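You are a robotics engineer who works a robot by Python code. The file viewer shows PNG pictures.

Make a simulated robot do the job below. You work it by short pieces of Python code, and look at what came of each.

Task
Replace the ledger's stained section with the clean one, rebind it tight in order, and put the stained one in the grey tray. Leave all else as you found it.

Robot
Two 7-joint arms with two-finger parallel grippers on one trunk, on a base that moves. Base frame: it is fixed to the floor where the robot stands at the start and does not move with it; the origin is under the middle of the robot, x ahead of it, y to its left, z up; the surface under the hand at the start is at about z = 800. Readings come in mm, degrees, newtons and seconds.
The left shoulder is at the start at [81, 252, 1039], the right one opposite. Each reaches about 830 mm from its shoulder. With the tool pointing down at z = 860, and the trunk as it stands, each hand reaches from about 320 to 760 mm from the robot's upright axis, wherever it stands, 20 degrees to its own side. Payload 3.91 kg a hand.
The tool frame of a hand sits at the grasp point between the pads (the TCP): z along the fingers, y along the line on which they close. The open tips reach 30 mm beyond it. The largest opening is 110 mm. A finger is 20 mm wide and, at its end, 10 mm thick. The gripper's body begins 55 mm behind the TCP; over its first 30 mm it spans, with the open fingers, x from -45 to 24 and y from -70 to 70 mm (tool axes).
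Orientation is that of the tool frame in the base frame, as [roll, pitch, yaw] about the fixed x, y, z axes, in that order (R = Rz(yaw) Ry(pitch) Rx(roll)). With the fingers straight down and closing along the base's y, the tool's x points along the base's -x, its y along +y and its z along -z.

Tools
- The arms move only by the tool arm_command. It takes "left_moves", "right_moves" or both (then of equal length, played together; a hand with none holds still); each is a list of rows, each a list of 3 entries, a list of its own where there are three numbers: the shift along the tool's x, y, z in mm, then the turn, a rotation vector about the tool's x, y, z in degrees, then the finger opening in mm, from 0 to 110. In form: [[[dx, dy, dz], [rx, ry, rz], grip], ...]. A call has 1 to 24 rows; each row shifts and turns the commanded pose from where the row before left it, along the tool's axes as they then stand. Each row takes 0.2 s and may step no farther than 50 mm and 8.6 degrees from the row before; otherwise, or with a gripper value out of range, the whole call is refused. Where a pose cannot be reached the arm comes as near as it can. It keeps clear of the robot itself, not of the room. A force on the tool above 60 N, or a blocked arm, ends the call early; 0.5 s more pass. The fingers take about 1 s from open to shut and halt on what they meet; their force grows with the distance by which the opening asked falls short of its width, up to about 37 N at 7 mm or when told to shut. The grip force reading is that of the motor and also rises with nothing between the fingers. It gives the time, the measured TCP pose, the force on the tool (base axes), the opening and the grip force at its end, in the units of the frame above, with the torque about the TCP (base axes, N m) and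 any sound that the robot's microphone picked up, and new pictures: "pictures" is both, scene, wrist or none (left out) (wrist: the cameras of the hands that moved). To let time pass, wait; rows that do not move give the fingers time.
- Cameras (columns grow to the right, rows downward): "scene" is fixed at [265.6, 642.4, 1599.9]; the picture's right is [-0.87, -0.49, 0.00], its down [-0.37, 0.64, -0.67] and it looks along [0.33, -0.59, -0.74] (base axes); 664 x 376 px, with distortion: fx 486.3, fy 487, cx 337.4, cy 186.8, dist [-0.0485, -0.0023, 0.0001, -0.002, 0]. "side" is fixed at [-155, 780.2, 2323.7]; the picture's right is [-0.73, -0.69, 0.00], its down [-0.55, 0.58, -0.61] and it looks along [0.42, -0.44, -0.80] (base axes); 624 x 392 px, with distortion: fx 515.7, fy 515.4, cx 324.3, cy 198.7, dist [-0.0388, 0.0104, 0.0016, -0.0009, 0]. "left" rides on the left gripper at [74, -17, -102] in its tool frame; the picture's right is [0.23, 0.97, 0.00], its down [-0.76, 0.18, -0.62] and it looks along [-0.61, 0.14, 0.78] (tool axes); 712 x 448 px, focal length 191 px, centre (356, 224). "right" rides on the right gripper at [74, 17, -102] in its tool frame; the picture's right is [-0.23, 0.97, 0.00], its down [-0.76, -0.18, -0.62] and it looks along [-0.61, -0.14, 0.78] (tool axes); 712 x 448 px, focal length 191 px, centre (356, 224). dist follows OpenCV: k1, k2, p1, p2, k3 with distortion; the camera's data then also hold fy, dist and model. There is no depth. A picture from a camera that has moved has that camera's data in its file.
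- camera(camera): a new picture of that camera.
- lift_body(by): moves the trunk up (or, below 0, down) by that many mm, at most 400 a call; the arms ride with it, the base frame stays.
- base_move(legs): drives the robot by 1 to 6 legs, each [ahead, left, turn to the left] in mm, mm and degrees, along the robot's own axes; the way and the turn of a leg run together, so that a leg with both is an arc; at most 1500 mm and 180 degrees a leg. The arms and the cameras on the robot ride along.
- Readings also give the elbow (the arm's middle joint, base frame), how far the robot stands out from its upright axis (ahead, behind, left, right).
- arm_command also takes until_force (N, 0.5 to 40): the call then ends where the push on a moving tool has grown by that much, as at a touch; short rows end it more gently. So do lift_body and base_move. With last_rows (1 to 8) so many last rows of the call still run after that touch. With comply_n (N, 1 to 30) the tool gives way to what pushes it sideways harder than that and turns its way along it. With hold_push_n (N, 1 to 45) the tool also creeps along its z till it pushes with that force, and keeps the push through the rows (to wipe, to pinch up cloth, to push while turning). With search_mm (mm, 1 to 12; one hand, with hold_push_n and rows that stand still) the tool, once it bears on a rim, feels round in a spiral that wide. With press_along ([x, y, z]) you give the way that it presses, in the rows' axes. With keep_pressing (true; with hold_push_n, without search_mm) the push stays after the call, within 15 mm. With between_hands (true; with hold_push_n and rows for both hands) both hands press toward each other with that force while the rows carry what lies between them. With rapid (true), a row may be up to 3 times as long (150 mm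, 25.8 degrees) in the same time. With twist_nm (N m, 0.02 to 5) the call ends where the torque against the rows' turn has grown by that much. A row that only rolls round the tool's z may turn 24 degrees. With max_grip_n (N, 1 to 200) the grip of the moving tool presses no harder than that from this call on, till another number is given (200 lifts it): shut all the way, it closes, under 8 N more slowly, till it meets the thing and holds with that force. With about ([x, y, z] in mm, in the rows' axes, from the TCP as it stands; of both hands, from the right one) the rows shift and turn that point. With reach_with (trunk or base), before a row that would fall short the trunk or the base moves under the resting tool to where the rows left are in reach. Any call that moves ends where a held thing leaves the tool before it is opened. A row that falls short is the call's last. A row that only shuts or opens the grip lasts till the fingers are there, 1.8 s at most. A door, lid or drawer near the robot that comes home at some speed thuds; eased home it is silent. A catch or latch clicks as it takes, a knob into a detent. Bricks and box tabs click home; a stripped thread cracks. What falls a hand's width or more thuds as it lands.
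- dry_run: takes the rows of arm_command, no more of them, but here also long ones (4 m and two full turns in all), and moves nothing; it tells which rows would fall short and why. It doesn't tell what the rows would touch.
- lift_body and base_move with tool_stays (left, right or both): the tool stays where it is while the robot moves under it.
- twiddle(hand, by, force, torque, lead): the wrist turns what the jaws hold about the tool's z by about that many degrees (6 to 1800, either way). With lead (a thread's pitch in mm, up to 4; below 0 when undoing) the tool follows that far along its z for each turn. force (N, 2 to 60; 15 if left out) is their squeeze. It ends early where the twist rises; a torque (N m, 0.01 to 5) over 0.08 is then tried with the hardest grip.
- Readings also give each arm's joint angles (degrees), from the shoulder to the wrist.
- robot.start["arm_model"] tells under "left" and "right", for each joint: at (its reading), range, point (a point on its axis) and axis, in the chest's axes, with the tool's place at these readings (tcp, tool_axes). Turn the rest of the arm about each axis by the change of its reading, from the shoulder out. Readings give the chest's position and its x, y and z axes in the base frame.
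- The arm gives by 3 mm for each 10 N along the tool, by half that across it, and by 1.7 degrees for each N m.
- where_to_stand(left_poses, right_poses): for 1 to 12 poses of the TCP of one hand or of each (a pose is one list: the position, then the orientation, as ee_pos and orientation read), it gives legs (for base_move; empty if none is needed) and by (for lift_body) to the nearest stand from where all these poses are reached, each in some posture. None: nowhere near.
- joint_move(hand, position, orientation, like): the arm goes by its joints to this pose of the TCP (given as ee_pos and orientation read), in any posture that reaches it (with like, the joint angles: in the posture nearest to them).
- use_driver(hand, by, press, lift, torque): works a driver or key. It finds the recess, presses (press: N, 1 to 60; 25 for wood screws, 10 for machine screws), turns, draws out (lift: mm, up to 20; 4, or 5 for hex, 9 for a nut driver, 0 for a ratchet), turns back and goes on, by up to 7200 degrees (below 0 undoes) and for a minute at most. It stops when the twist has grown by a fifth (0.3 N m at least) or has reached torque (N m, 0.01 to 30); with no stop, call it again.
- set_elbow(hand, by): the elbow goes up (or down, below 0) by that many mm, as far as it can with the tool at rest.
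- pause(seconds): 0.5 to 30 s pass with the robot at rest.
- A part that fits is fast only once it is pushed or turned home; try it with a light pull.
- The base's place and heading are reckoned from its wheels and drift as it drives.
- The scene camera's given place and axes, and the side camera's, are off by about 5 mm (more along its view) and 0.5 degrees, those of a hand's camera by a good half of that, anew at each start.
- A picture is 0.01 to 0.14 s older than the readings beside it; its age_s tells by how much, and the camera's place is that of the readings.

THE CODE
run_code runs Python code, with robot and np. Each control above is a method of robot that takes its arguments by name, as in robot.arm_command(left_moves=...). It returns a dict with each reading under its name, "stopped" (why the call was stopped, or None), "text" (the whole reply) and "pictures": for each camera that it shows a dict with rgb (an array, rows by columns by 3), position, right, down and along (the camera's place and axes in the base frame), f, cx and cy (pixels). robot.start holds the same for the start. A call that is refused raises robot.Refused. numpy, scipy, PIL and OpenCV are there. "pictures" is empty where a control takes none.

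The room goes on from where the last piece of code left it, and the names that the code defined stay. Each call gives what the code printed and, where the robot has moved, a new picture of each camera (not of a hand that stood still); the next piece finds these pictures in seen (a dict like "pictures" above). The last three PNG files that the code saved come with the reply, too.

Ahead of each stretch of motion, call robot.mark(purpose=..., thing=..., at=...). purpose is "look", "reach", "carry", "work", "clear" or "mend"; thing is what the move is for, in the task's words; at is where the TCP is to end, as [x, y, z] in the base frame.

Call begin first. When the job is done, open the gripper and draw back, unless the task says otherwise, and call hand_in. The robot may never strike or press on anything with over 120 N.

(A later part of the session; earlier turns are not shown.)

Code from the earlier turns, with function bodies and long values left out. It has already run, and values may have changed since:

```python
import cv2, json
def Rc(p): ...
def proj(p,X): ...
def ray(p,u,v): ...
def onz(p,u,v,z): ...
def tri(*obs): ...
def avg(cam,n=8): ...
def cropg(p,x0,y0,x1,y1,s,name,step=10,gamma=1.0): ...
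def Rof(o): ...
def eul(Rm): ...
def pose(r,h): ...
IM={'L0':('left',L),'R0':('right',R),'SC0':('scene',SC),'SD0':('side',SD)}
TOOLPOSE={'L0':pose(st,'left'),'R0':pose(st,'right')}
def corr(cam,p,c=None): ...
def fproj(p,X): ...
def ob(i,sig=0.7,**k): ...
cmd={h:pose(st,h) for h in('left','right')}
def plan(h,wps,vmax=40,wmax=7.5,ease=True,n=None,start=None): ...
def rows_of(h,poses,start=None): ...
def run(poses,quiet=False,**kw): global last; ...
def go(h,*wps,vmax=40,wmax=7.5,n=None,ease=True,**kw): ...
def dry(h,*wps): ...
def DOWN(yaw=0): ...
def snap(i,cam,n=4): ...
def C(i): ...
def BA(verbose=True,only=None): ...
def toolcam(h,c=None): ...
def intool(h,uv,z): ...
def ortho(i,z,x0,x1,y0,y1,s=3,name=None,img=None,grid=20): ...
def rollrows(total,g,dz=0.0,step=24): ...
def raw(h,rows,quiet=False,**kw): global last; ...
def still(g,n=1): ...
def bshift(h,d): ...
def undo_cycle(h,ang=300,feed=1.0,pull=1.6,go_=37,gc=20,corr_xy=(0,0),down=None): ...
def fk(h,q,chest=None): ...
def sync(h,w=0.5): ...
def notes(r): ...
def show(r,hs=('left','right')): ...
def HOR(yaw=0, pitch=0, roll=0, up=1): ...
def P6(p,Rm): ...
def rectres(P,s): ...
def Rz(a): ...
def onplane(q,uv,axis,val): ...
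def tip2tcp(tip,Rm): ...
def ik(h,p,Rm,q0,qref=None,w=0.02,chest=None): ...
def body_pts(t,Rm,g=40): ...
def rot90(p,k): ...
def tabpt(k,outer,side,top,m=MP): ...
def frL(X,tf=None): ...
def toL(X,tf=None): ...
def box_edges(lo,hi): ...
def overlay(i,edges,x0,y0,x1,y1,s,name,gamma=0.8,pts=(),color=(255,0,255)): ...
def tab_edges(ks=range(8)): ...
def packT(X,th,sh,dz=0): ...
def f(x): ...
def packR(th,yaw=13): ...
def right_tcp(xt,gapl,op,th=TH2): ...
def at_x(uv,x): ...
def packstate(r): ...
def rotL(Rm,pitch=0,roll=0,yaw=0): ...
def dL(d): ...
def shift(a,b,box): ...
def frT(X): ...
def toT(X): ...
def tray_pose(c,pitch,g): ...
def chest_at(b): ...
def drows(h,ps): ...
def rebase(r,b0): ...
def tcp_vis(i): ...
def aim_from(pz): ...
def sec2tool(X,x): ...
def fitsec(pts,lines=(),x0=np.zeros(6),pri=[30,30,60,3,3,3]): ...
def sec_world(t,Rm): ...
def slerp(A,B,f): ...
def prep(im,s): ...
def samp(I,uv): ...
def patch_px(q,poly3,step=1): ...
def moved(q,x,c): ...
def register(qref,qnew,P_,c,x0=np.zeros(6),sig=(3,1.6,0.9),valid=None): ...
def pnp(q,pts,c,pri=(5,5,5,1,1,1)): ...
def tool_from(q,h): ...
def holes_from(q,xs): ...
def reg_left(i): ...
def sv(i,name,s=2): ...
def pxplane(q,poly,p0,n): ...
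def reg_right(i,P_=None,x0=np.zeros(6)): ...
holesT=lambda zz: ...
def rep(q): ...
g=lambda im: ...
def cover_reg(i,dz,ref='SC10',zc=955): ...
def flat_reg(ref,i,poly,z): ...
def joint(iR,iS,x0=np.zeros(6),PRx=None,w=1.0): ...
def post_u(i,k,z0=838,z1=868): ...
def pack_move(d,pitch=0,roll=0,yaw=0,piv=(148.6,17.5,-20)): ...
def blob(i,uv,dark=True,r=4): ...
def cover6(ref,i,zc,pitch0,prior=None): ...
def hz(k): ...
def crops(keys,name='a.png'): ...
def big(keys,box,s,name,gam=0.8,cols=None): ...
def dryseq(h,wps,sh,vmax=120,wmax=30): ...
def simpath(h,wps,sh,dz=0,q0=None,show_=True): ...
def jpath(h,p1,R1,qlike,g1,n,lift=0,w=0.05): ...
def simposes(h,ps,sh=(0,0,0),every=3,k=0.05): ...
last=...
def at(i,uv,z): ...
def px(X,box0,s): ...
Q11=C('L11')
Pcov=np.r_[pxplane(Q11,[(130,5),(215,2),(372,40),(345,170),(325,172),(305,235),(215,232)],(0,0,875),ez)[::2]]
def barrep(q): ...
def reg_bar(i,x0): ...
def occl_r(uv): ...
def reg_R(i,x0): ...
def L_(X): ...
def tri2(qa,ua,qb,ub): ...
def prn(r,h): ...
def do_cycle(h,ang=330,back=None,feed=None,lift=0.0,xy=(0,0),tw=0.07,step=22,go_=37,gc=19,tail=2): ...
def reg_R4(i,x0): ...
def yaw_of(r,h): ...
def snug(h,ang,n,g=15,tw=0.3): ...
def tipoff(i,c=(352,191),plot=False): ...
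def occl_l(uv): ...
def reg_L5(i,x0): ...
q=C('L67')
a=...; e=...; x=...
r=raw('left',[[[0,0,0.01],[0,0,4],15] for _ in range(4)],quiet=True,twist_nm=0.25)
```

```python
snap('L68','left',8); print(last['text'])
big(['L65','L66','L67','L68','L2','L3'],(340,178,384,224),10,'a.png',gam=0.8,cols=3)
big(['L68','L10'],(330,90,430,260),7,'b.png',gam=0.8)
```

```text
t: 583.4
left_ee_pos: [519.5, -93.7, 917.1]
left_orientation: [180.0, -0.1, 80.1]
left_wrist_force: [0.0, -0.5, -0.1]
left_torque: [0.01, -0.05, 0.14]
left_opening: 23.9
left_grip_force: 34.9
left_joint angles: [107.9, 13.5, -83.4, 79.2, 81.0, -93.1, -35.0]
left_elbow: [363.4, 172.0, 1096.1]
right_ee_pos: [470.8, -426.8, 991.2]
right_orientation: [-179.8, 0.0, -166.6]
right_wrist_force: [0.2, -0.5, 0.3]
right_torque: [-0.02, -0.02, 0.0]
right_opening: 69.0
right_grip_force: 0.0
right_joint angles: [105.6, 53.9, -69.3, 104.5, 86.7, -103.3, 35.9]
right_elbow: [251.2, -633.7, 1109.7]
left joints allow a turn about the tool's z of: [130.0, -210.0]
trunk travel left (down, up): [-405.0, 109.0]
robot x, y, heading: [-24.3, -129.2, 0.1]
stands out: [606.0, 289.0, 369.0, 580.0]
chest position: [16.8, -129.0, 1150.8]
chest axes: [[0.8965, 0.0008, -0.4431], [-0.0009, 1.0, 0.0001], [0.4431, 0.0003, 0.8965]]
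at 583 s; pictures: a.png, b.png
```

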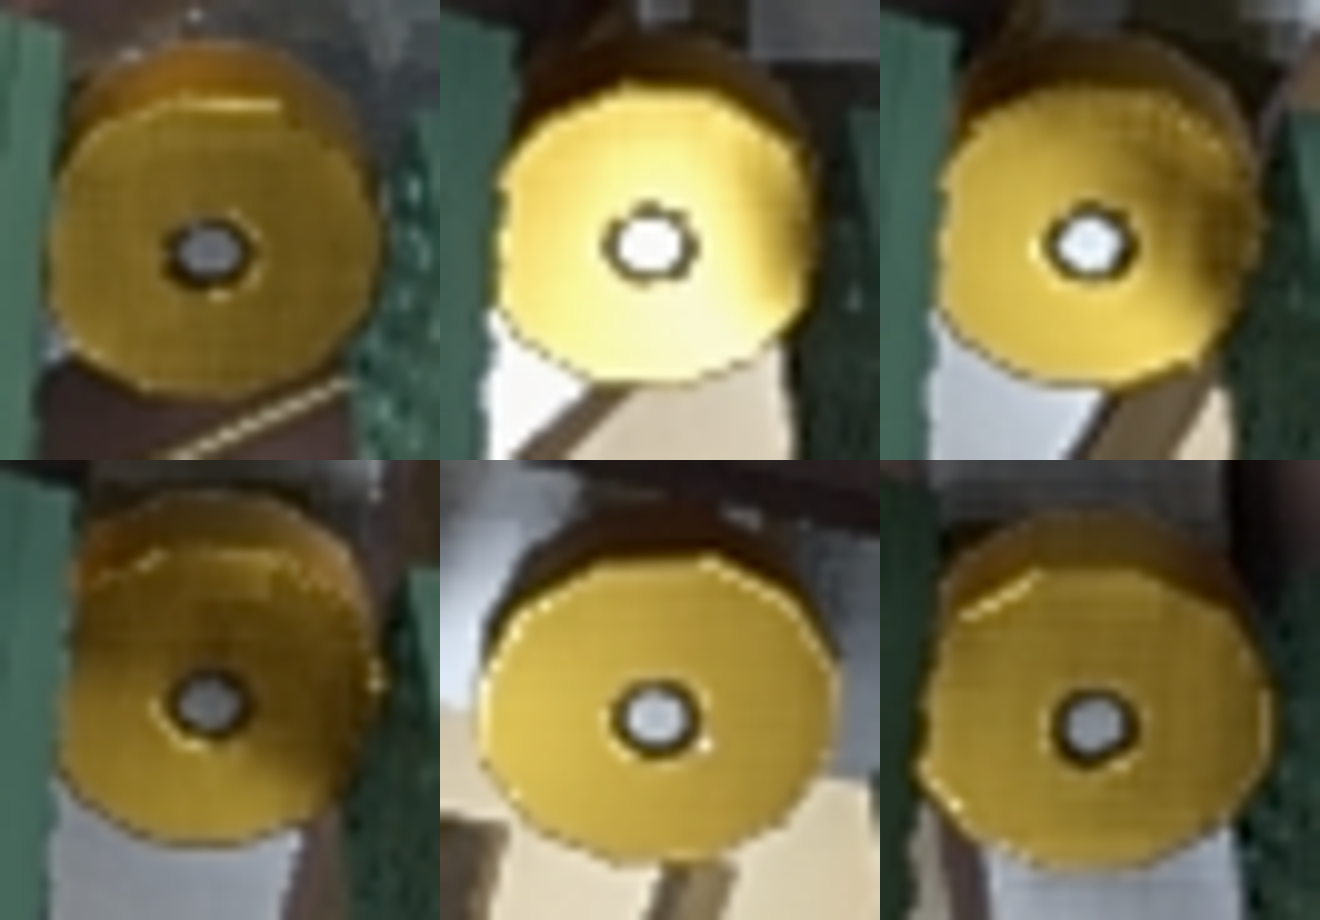

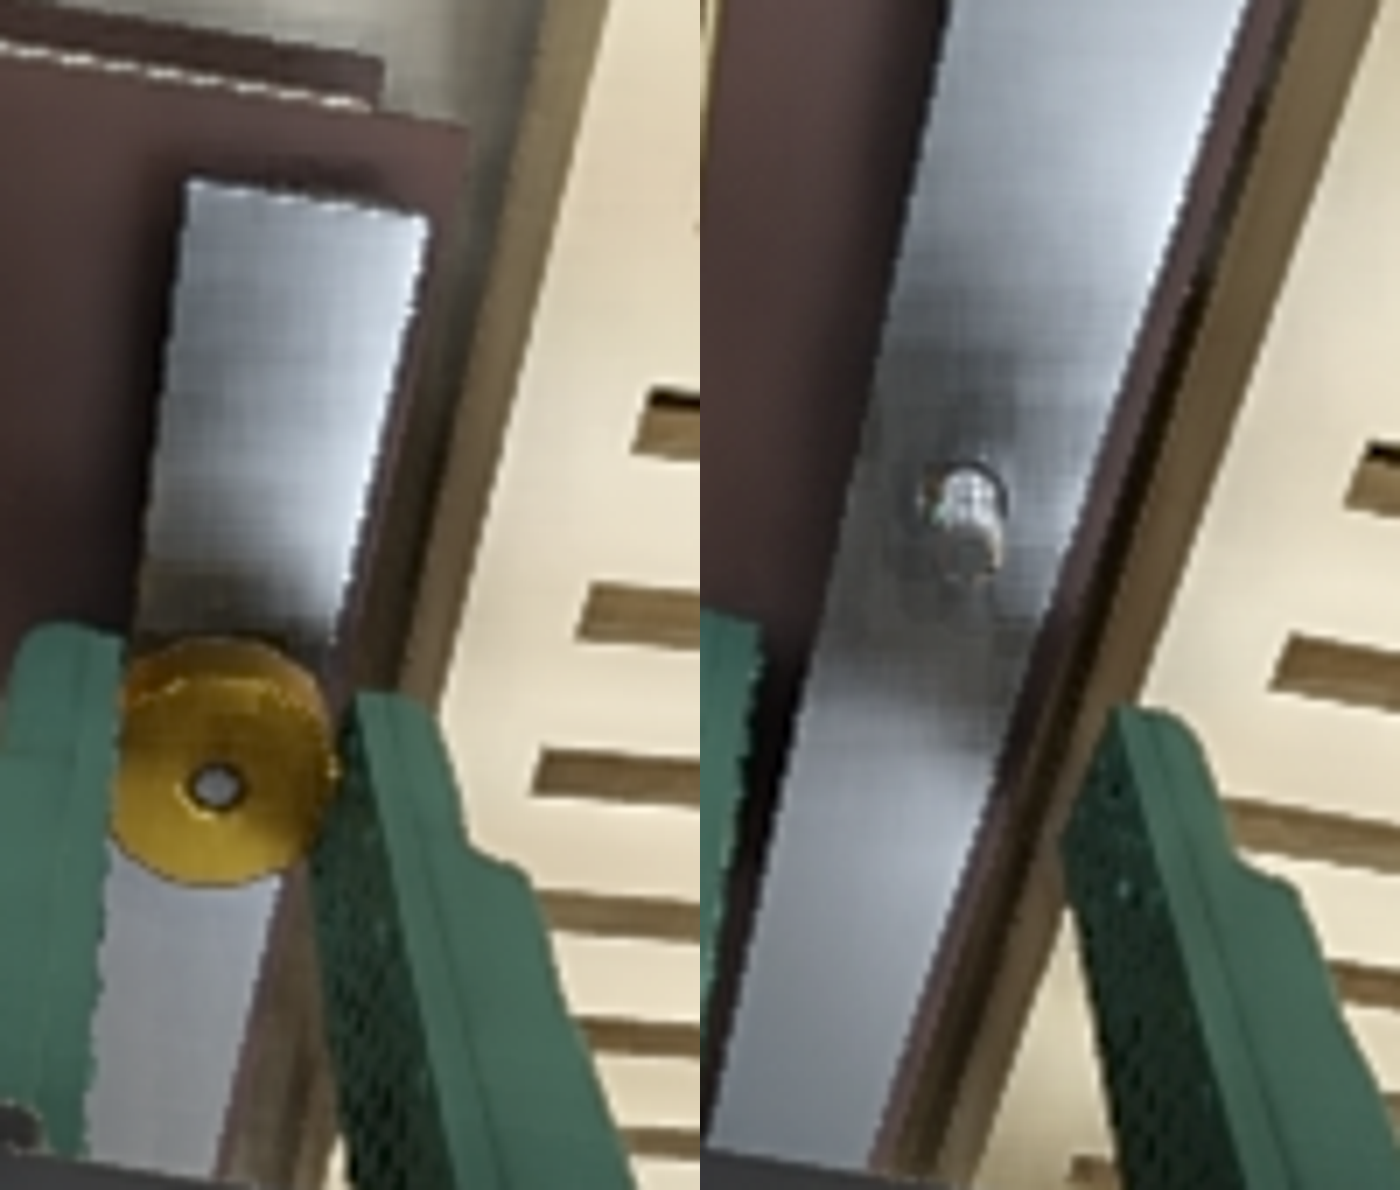

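```python
def tipfit(i,c):
    im=IM[i][1]['rgb'].astype(np.float32); S=10; R=9; p=cv2.resize(im[c[1]-R:c[1]+R+1,c[0]-R:c[0]+R+1],None,fx=S,fy=S,interpolation=cv2.INTER_CUBIC)
    yy,xx=np.mgrid[:p.shape[0],:p.shape[1]]; X=(xx+.5)/S-.5-R; Y=(yy+.5)/S-.5-R; rr=np.hypot(X,Y)
    B=p[...,2]; w=np.clip(B-0.5*(B[rr<2].mean()+np.percentile(B[(rr>3)&(rr<5)],15)),0,None)*(rr<4.6); w=np.clip(w/ w.max()*3,0,1); tip=np.array([(w*X).sum(),(w*Y).sum()])/w.sum()
    Yl=p[...,0]-p[...,2]; out=[]
    for a in np.radians(np.arange(0,360,10)):
        rs=np.arange(2.5,7.5,0.05); u=(tip[0]+rs*np.cos(a)+R+.5)*S-.5; v=(tip[1]+rs*np.sin(a)+R+.5)*S-.5
        pr=cv2.remap(p[...,0],u[None].astype(np.float32),v[None].astype(np.float32),cv2.INTER_LINEAR)[0]; k=np.argmin(pr[:50]); lvl=0.5*(pr[k]+np.median(pr[-20:])); j=k+np.argmax(pr[k:]>lvl); out.append(tip+rs[j]*np.array([np.cos(a),np.sin(a)]))
    out=np.array(out); e=cv2.fitEllipse(out.astype(np.float32)); return (tip-np.array(e[0])).round(2).tolist(),np.round(e[1],1).tolist()
for i,c in [('L2',(361,203)),('L3',(361,204)),('L65',(360,203)),('L66',(360,202)),('L67',(360,202)),('L68',(360,202))]: print(i,tipfit(i,c))
```

```text
L2 ([-0.07, -0.07], [8.1, 9.0])
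L3 ([0.12, -0.2], [8.0, 9.0])
L65 ([0.37, -0.1], [7.4, 9.2])
L66 ([-0.06, 0.05], [8.2, 9.6])
L67 ([-0.11, 0.03], [8.2, 9.3])
L68 ([-0.69, 0.72], [7.6, 9.0])
at 583 s; pictures: none, as the robot has not moved
```

```python
robot.mark(purpose='clear',thing='left nut',at=[400,170,1000])
r=raw('left',still(42,2),quiet=True); prn(r,'left')
p,Rm=cmd['left']
pl=plan('left',[(p+[0,0,38],Rm,48),((480,0,985),DOWN(-75),60),((400,170,1000),DOWN(-30),70)],vmax=30)
print(drows('left',pl))
r=run({'left':pl+[pl[-1]]})
snap('SC50','scene'); snap('SD50','side'); snap('L69','left'); snap('R48','right')
sv('SC50','a.png'); sv('L69','b.png'); big(['SD0','SD50'],(190,90,490,370),2,'c.png')
```

```text
584.9 None [519.4, -93.8, 916.9] -99.9 F [-0.1, 0.0, 0.0] mean [0.11, -0.01, -0.61] T [-0.02, 0.02, -0.01] 42.4 0.0 [-93.1, -35.1] []
every row is in reach
t 588.2 stopped None []
  left [397.5, 169.3, 1001.2] [179.8, -0.3, 150.4] F [-0.2, -0.4, 0.4] T [-0.01, 0.01, 0.01] open 70.2 0.1 q [111.1, 63.3, -74.3, 120.7, 93.5, -101.0, 27.8]
   >> left joints allow a turn about the tool's z of: [200.0, -140.0]
at 588 s; pictures: scene, left, side, a.png, b.png, c.png
```

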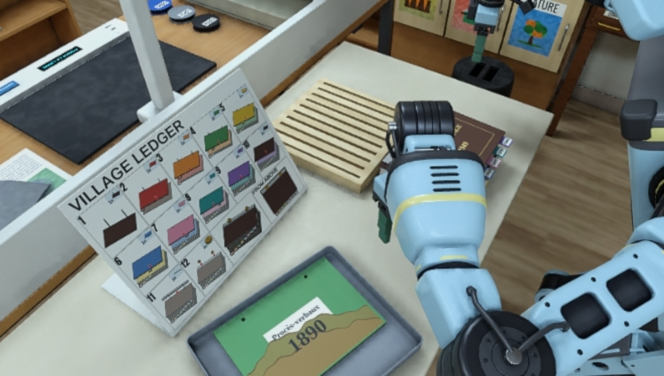

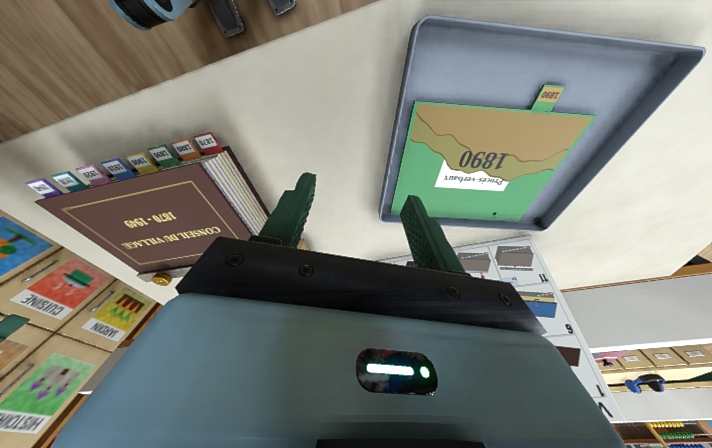

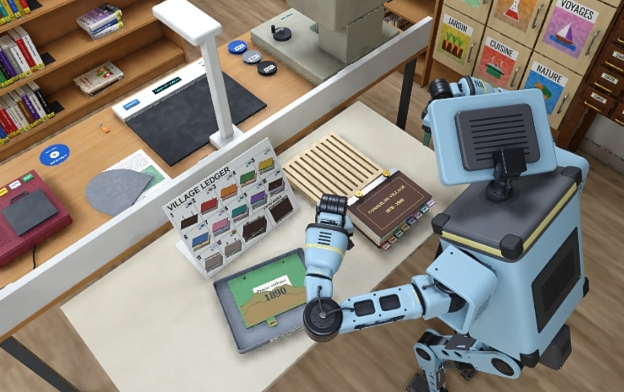

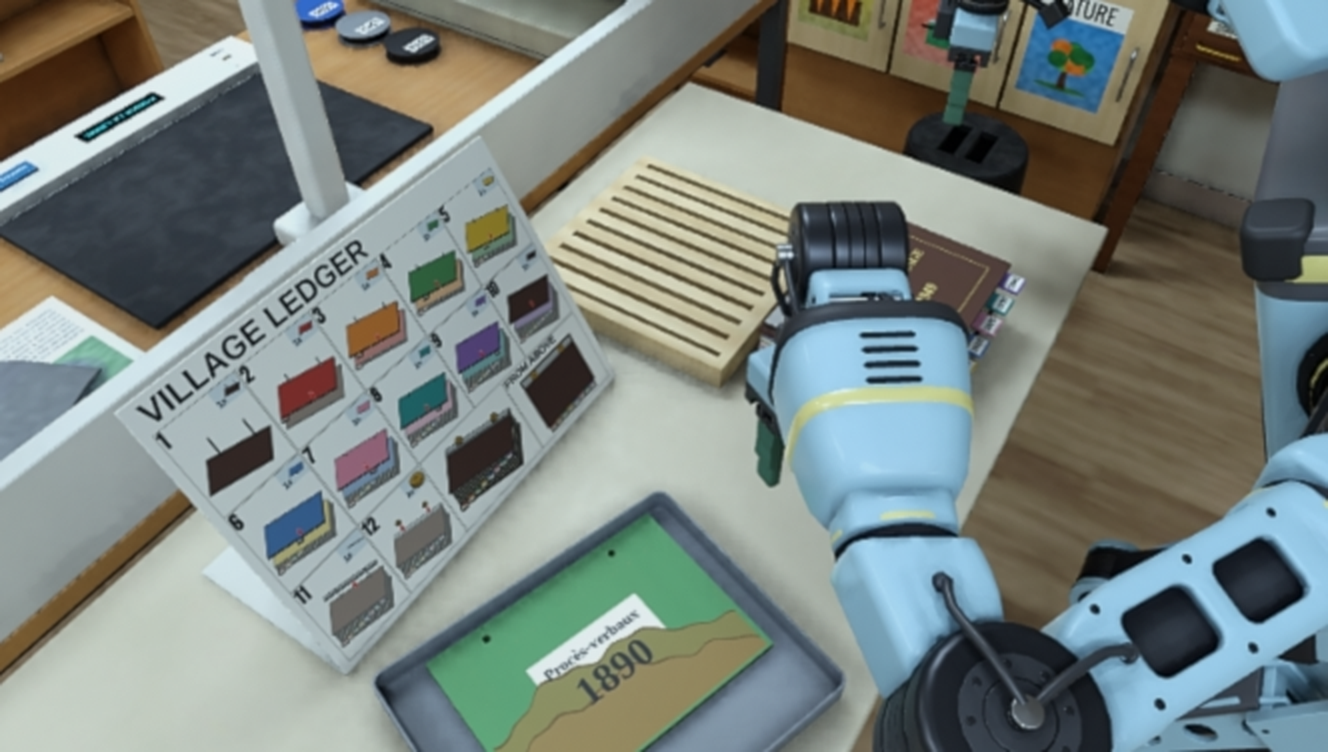

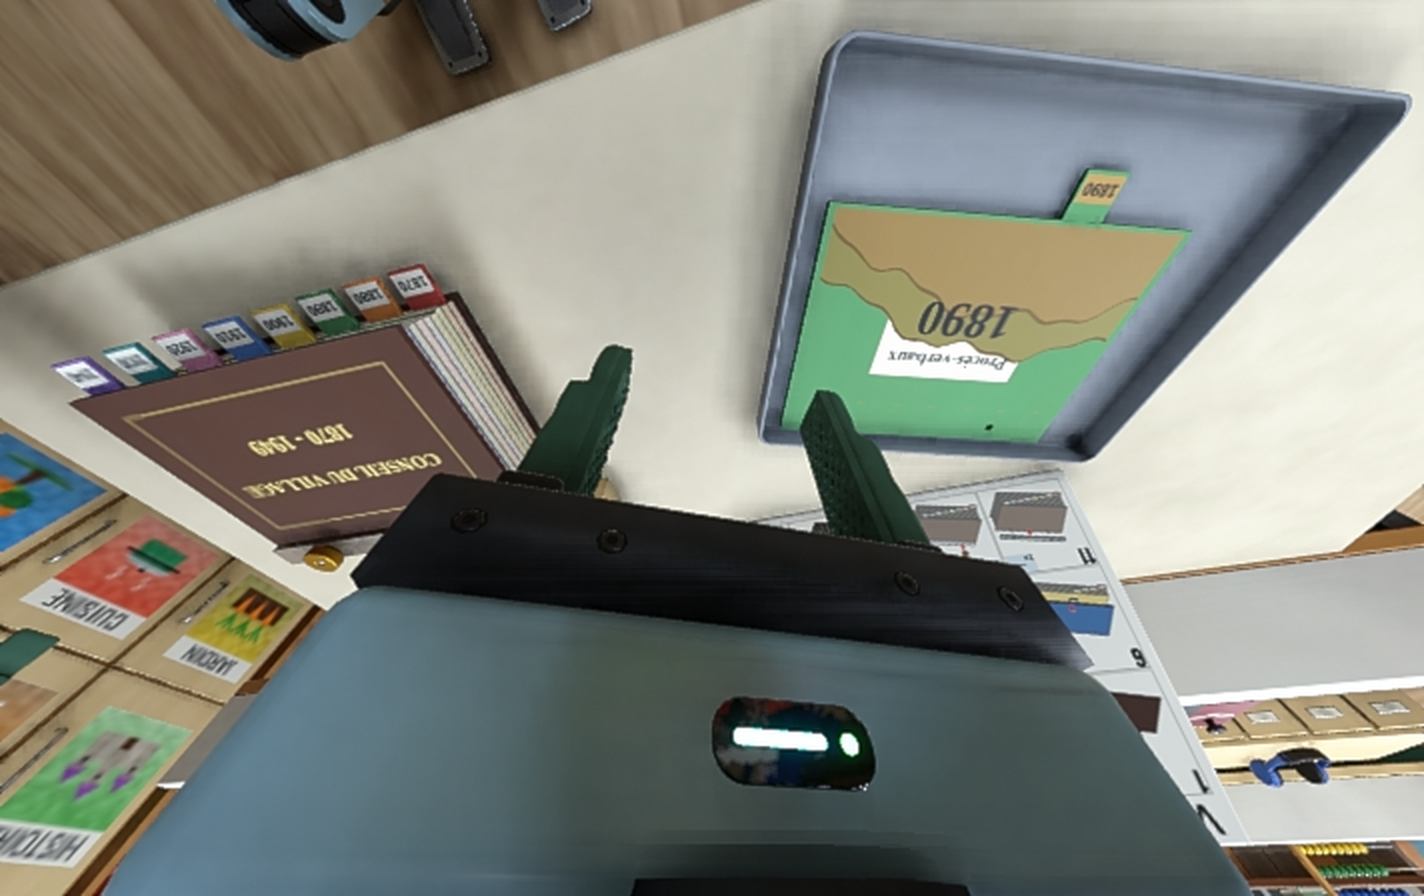

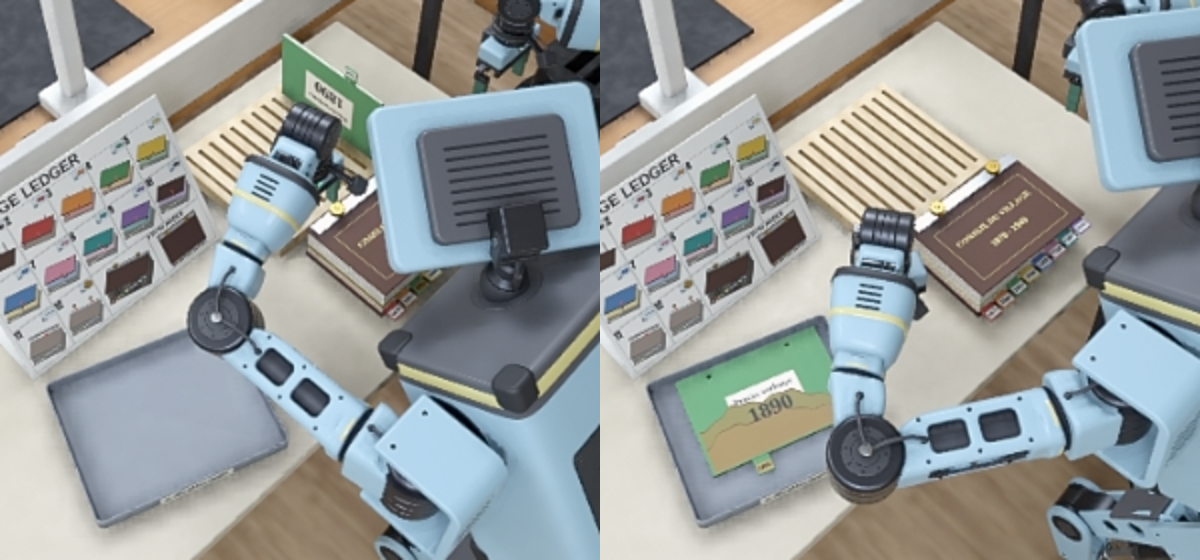

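```python
big(['R48'],(420,0,712,240),4,'a.png'); big(['L69'],(15,115,285,300),5,'b.png')
print(last['left_opening'],last['right_opening'],last['left_wrist_force'],last['right_wrist_force'])
```

```text
70.2 69.0 [-0.2, -0.4, 0.4] [1.1, 0.2, 0.1]
at 588 s; pictures: a.png, b.png
```

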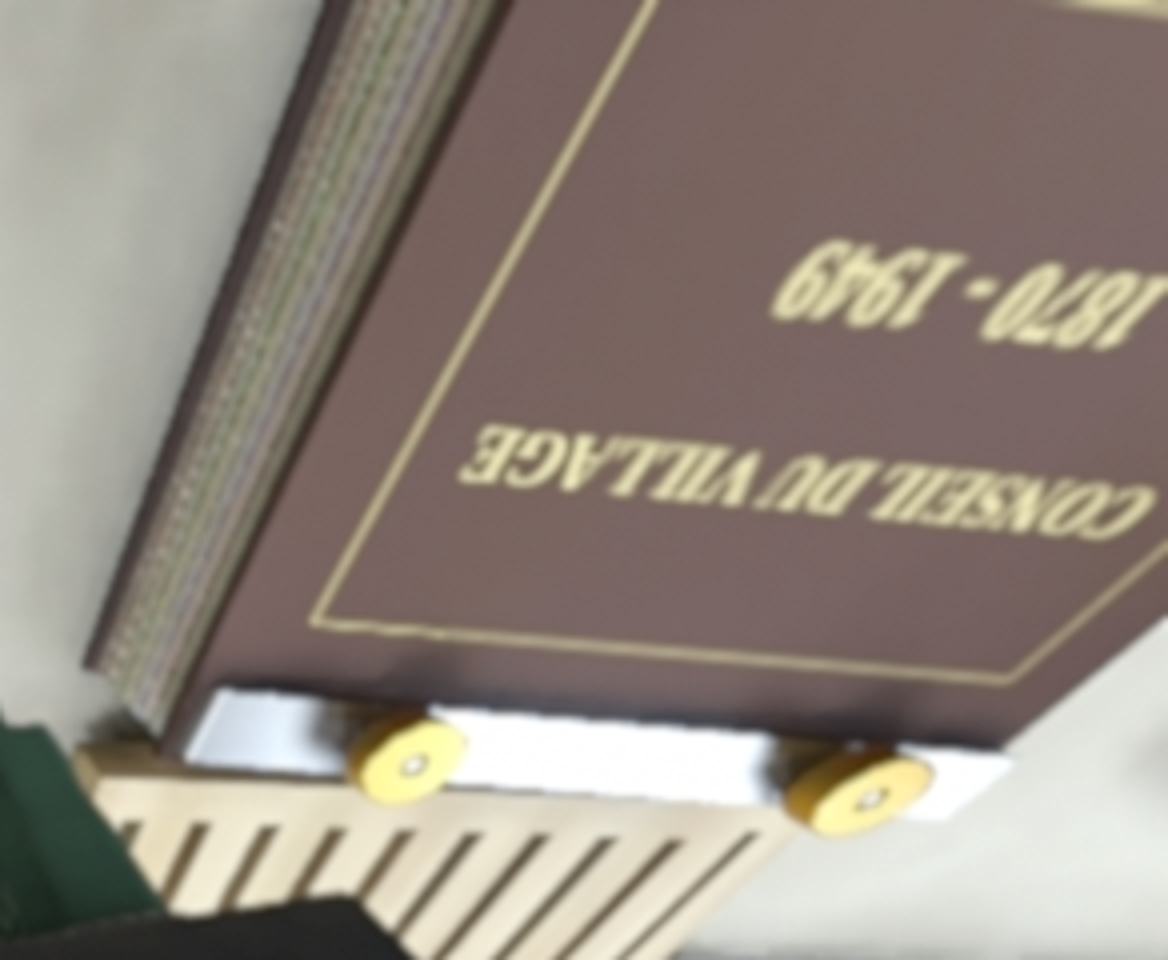

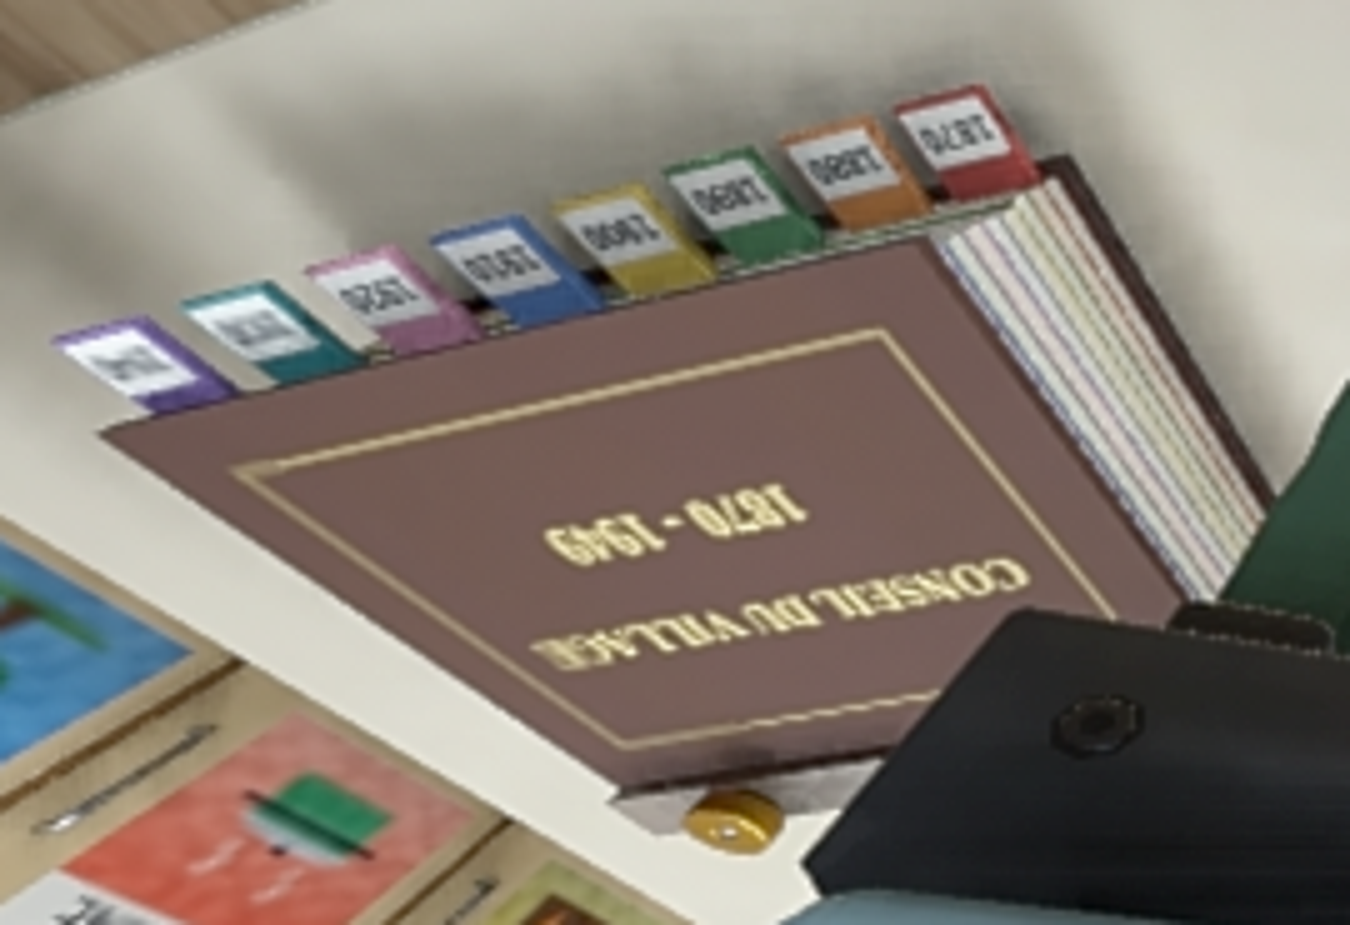

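Request:
hand_in()

```text
Handed in.
```

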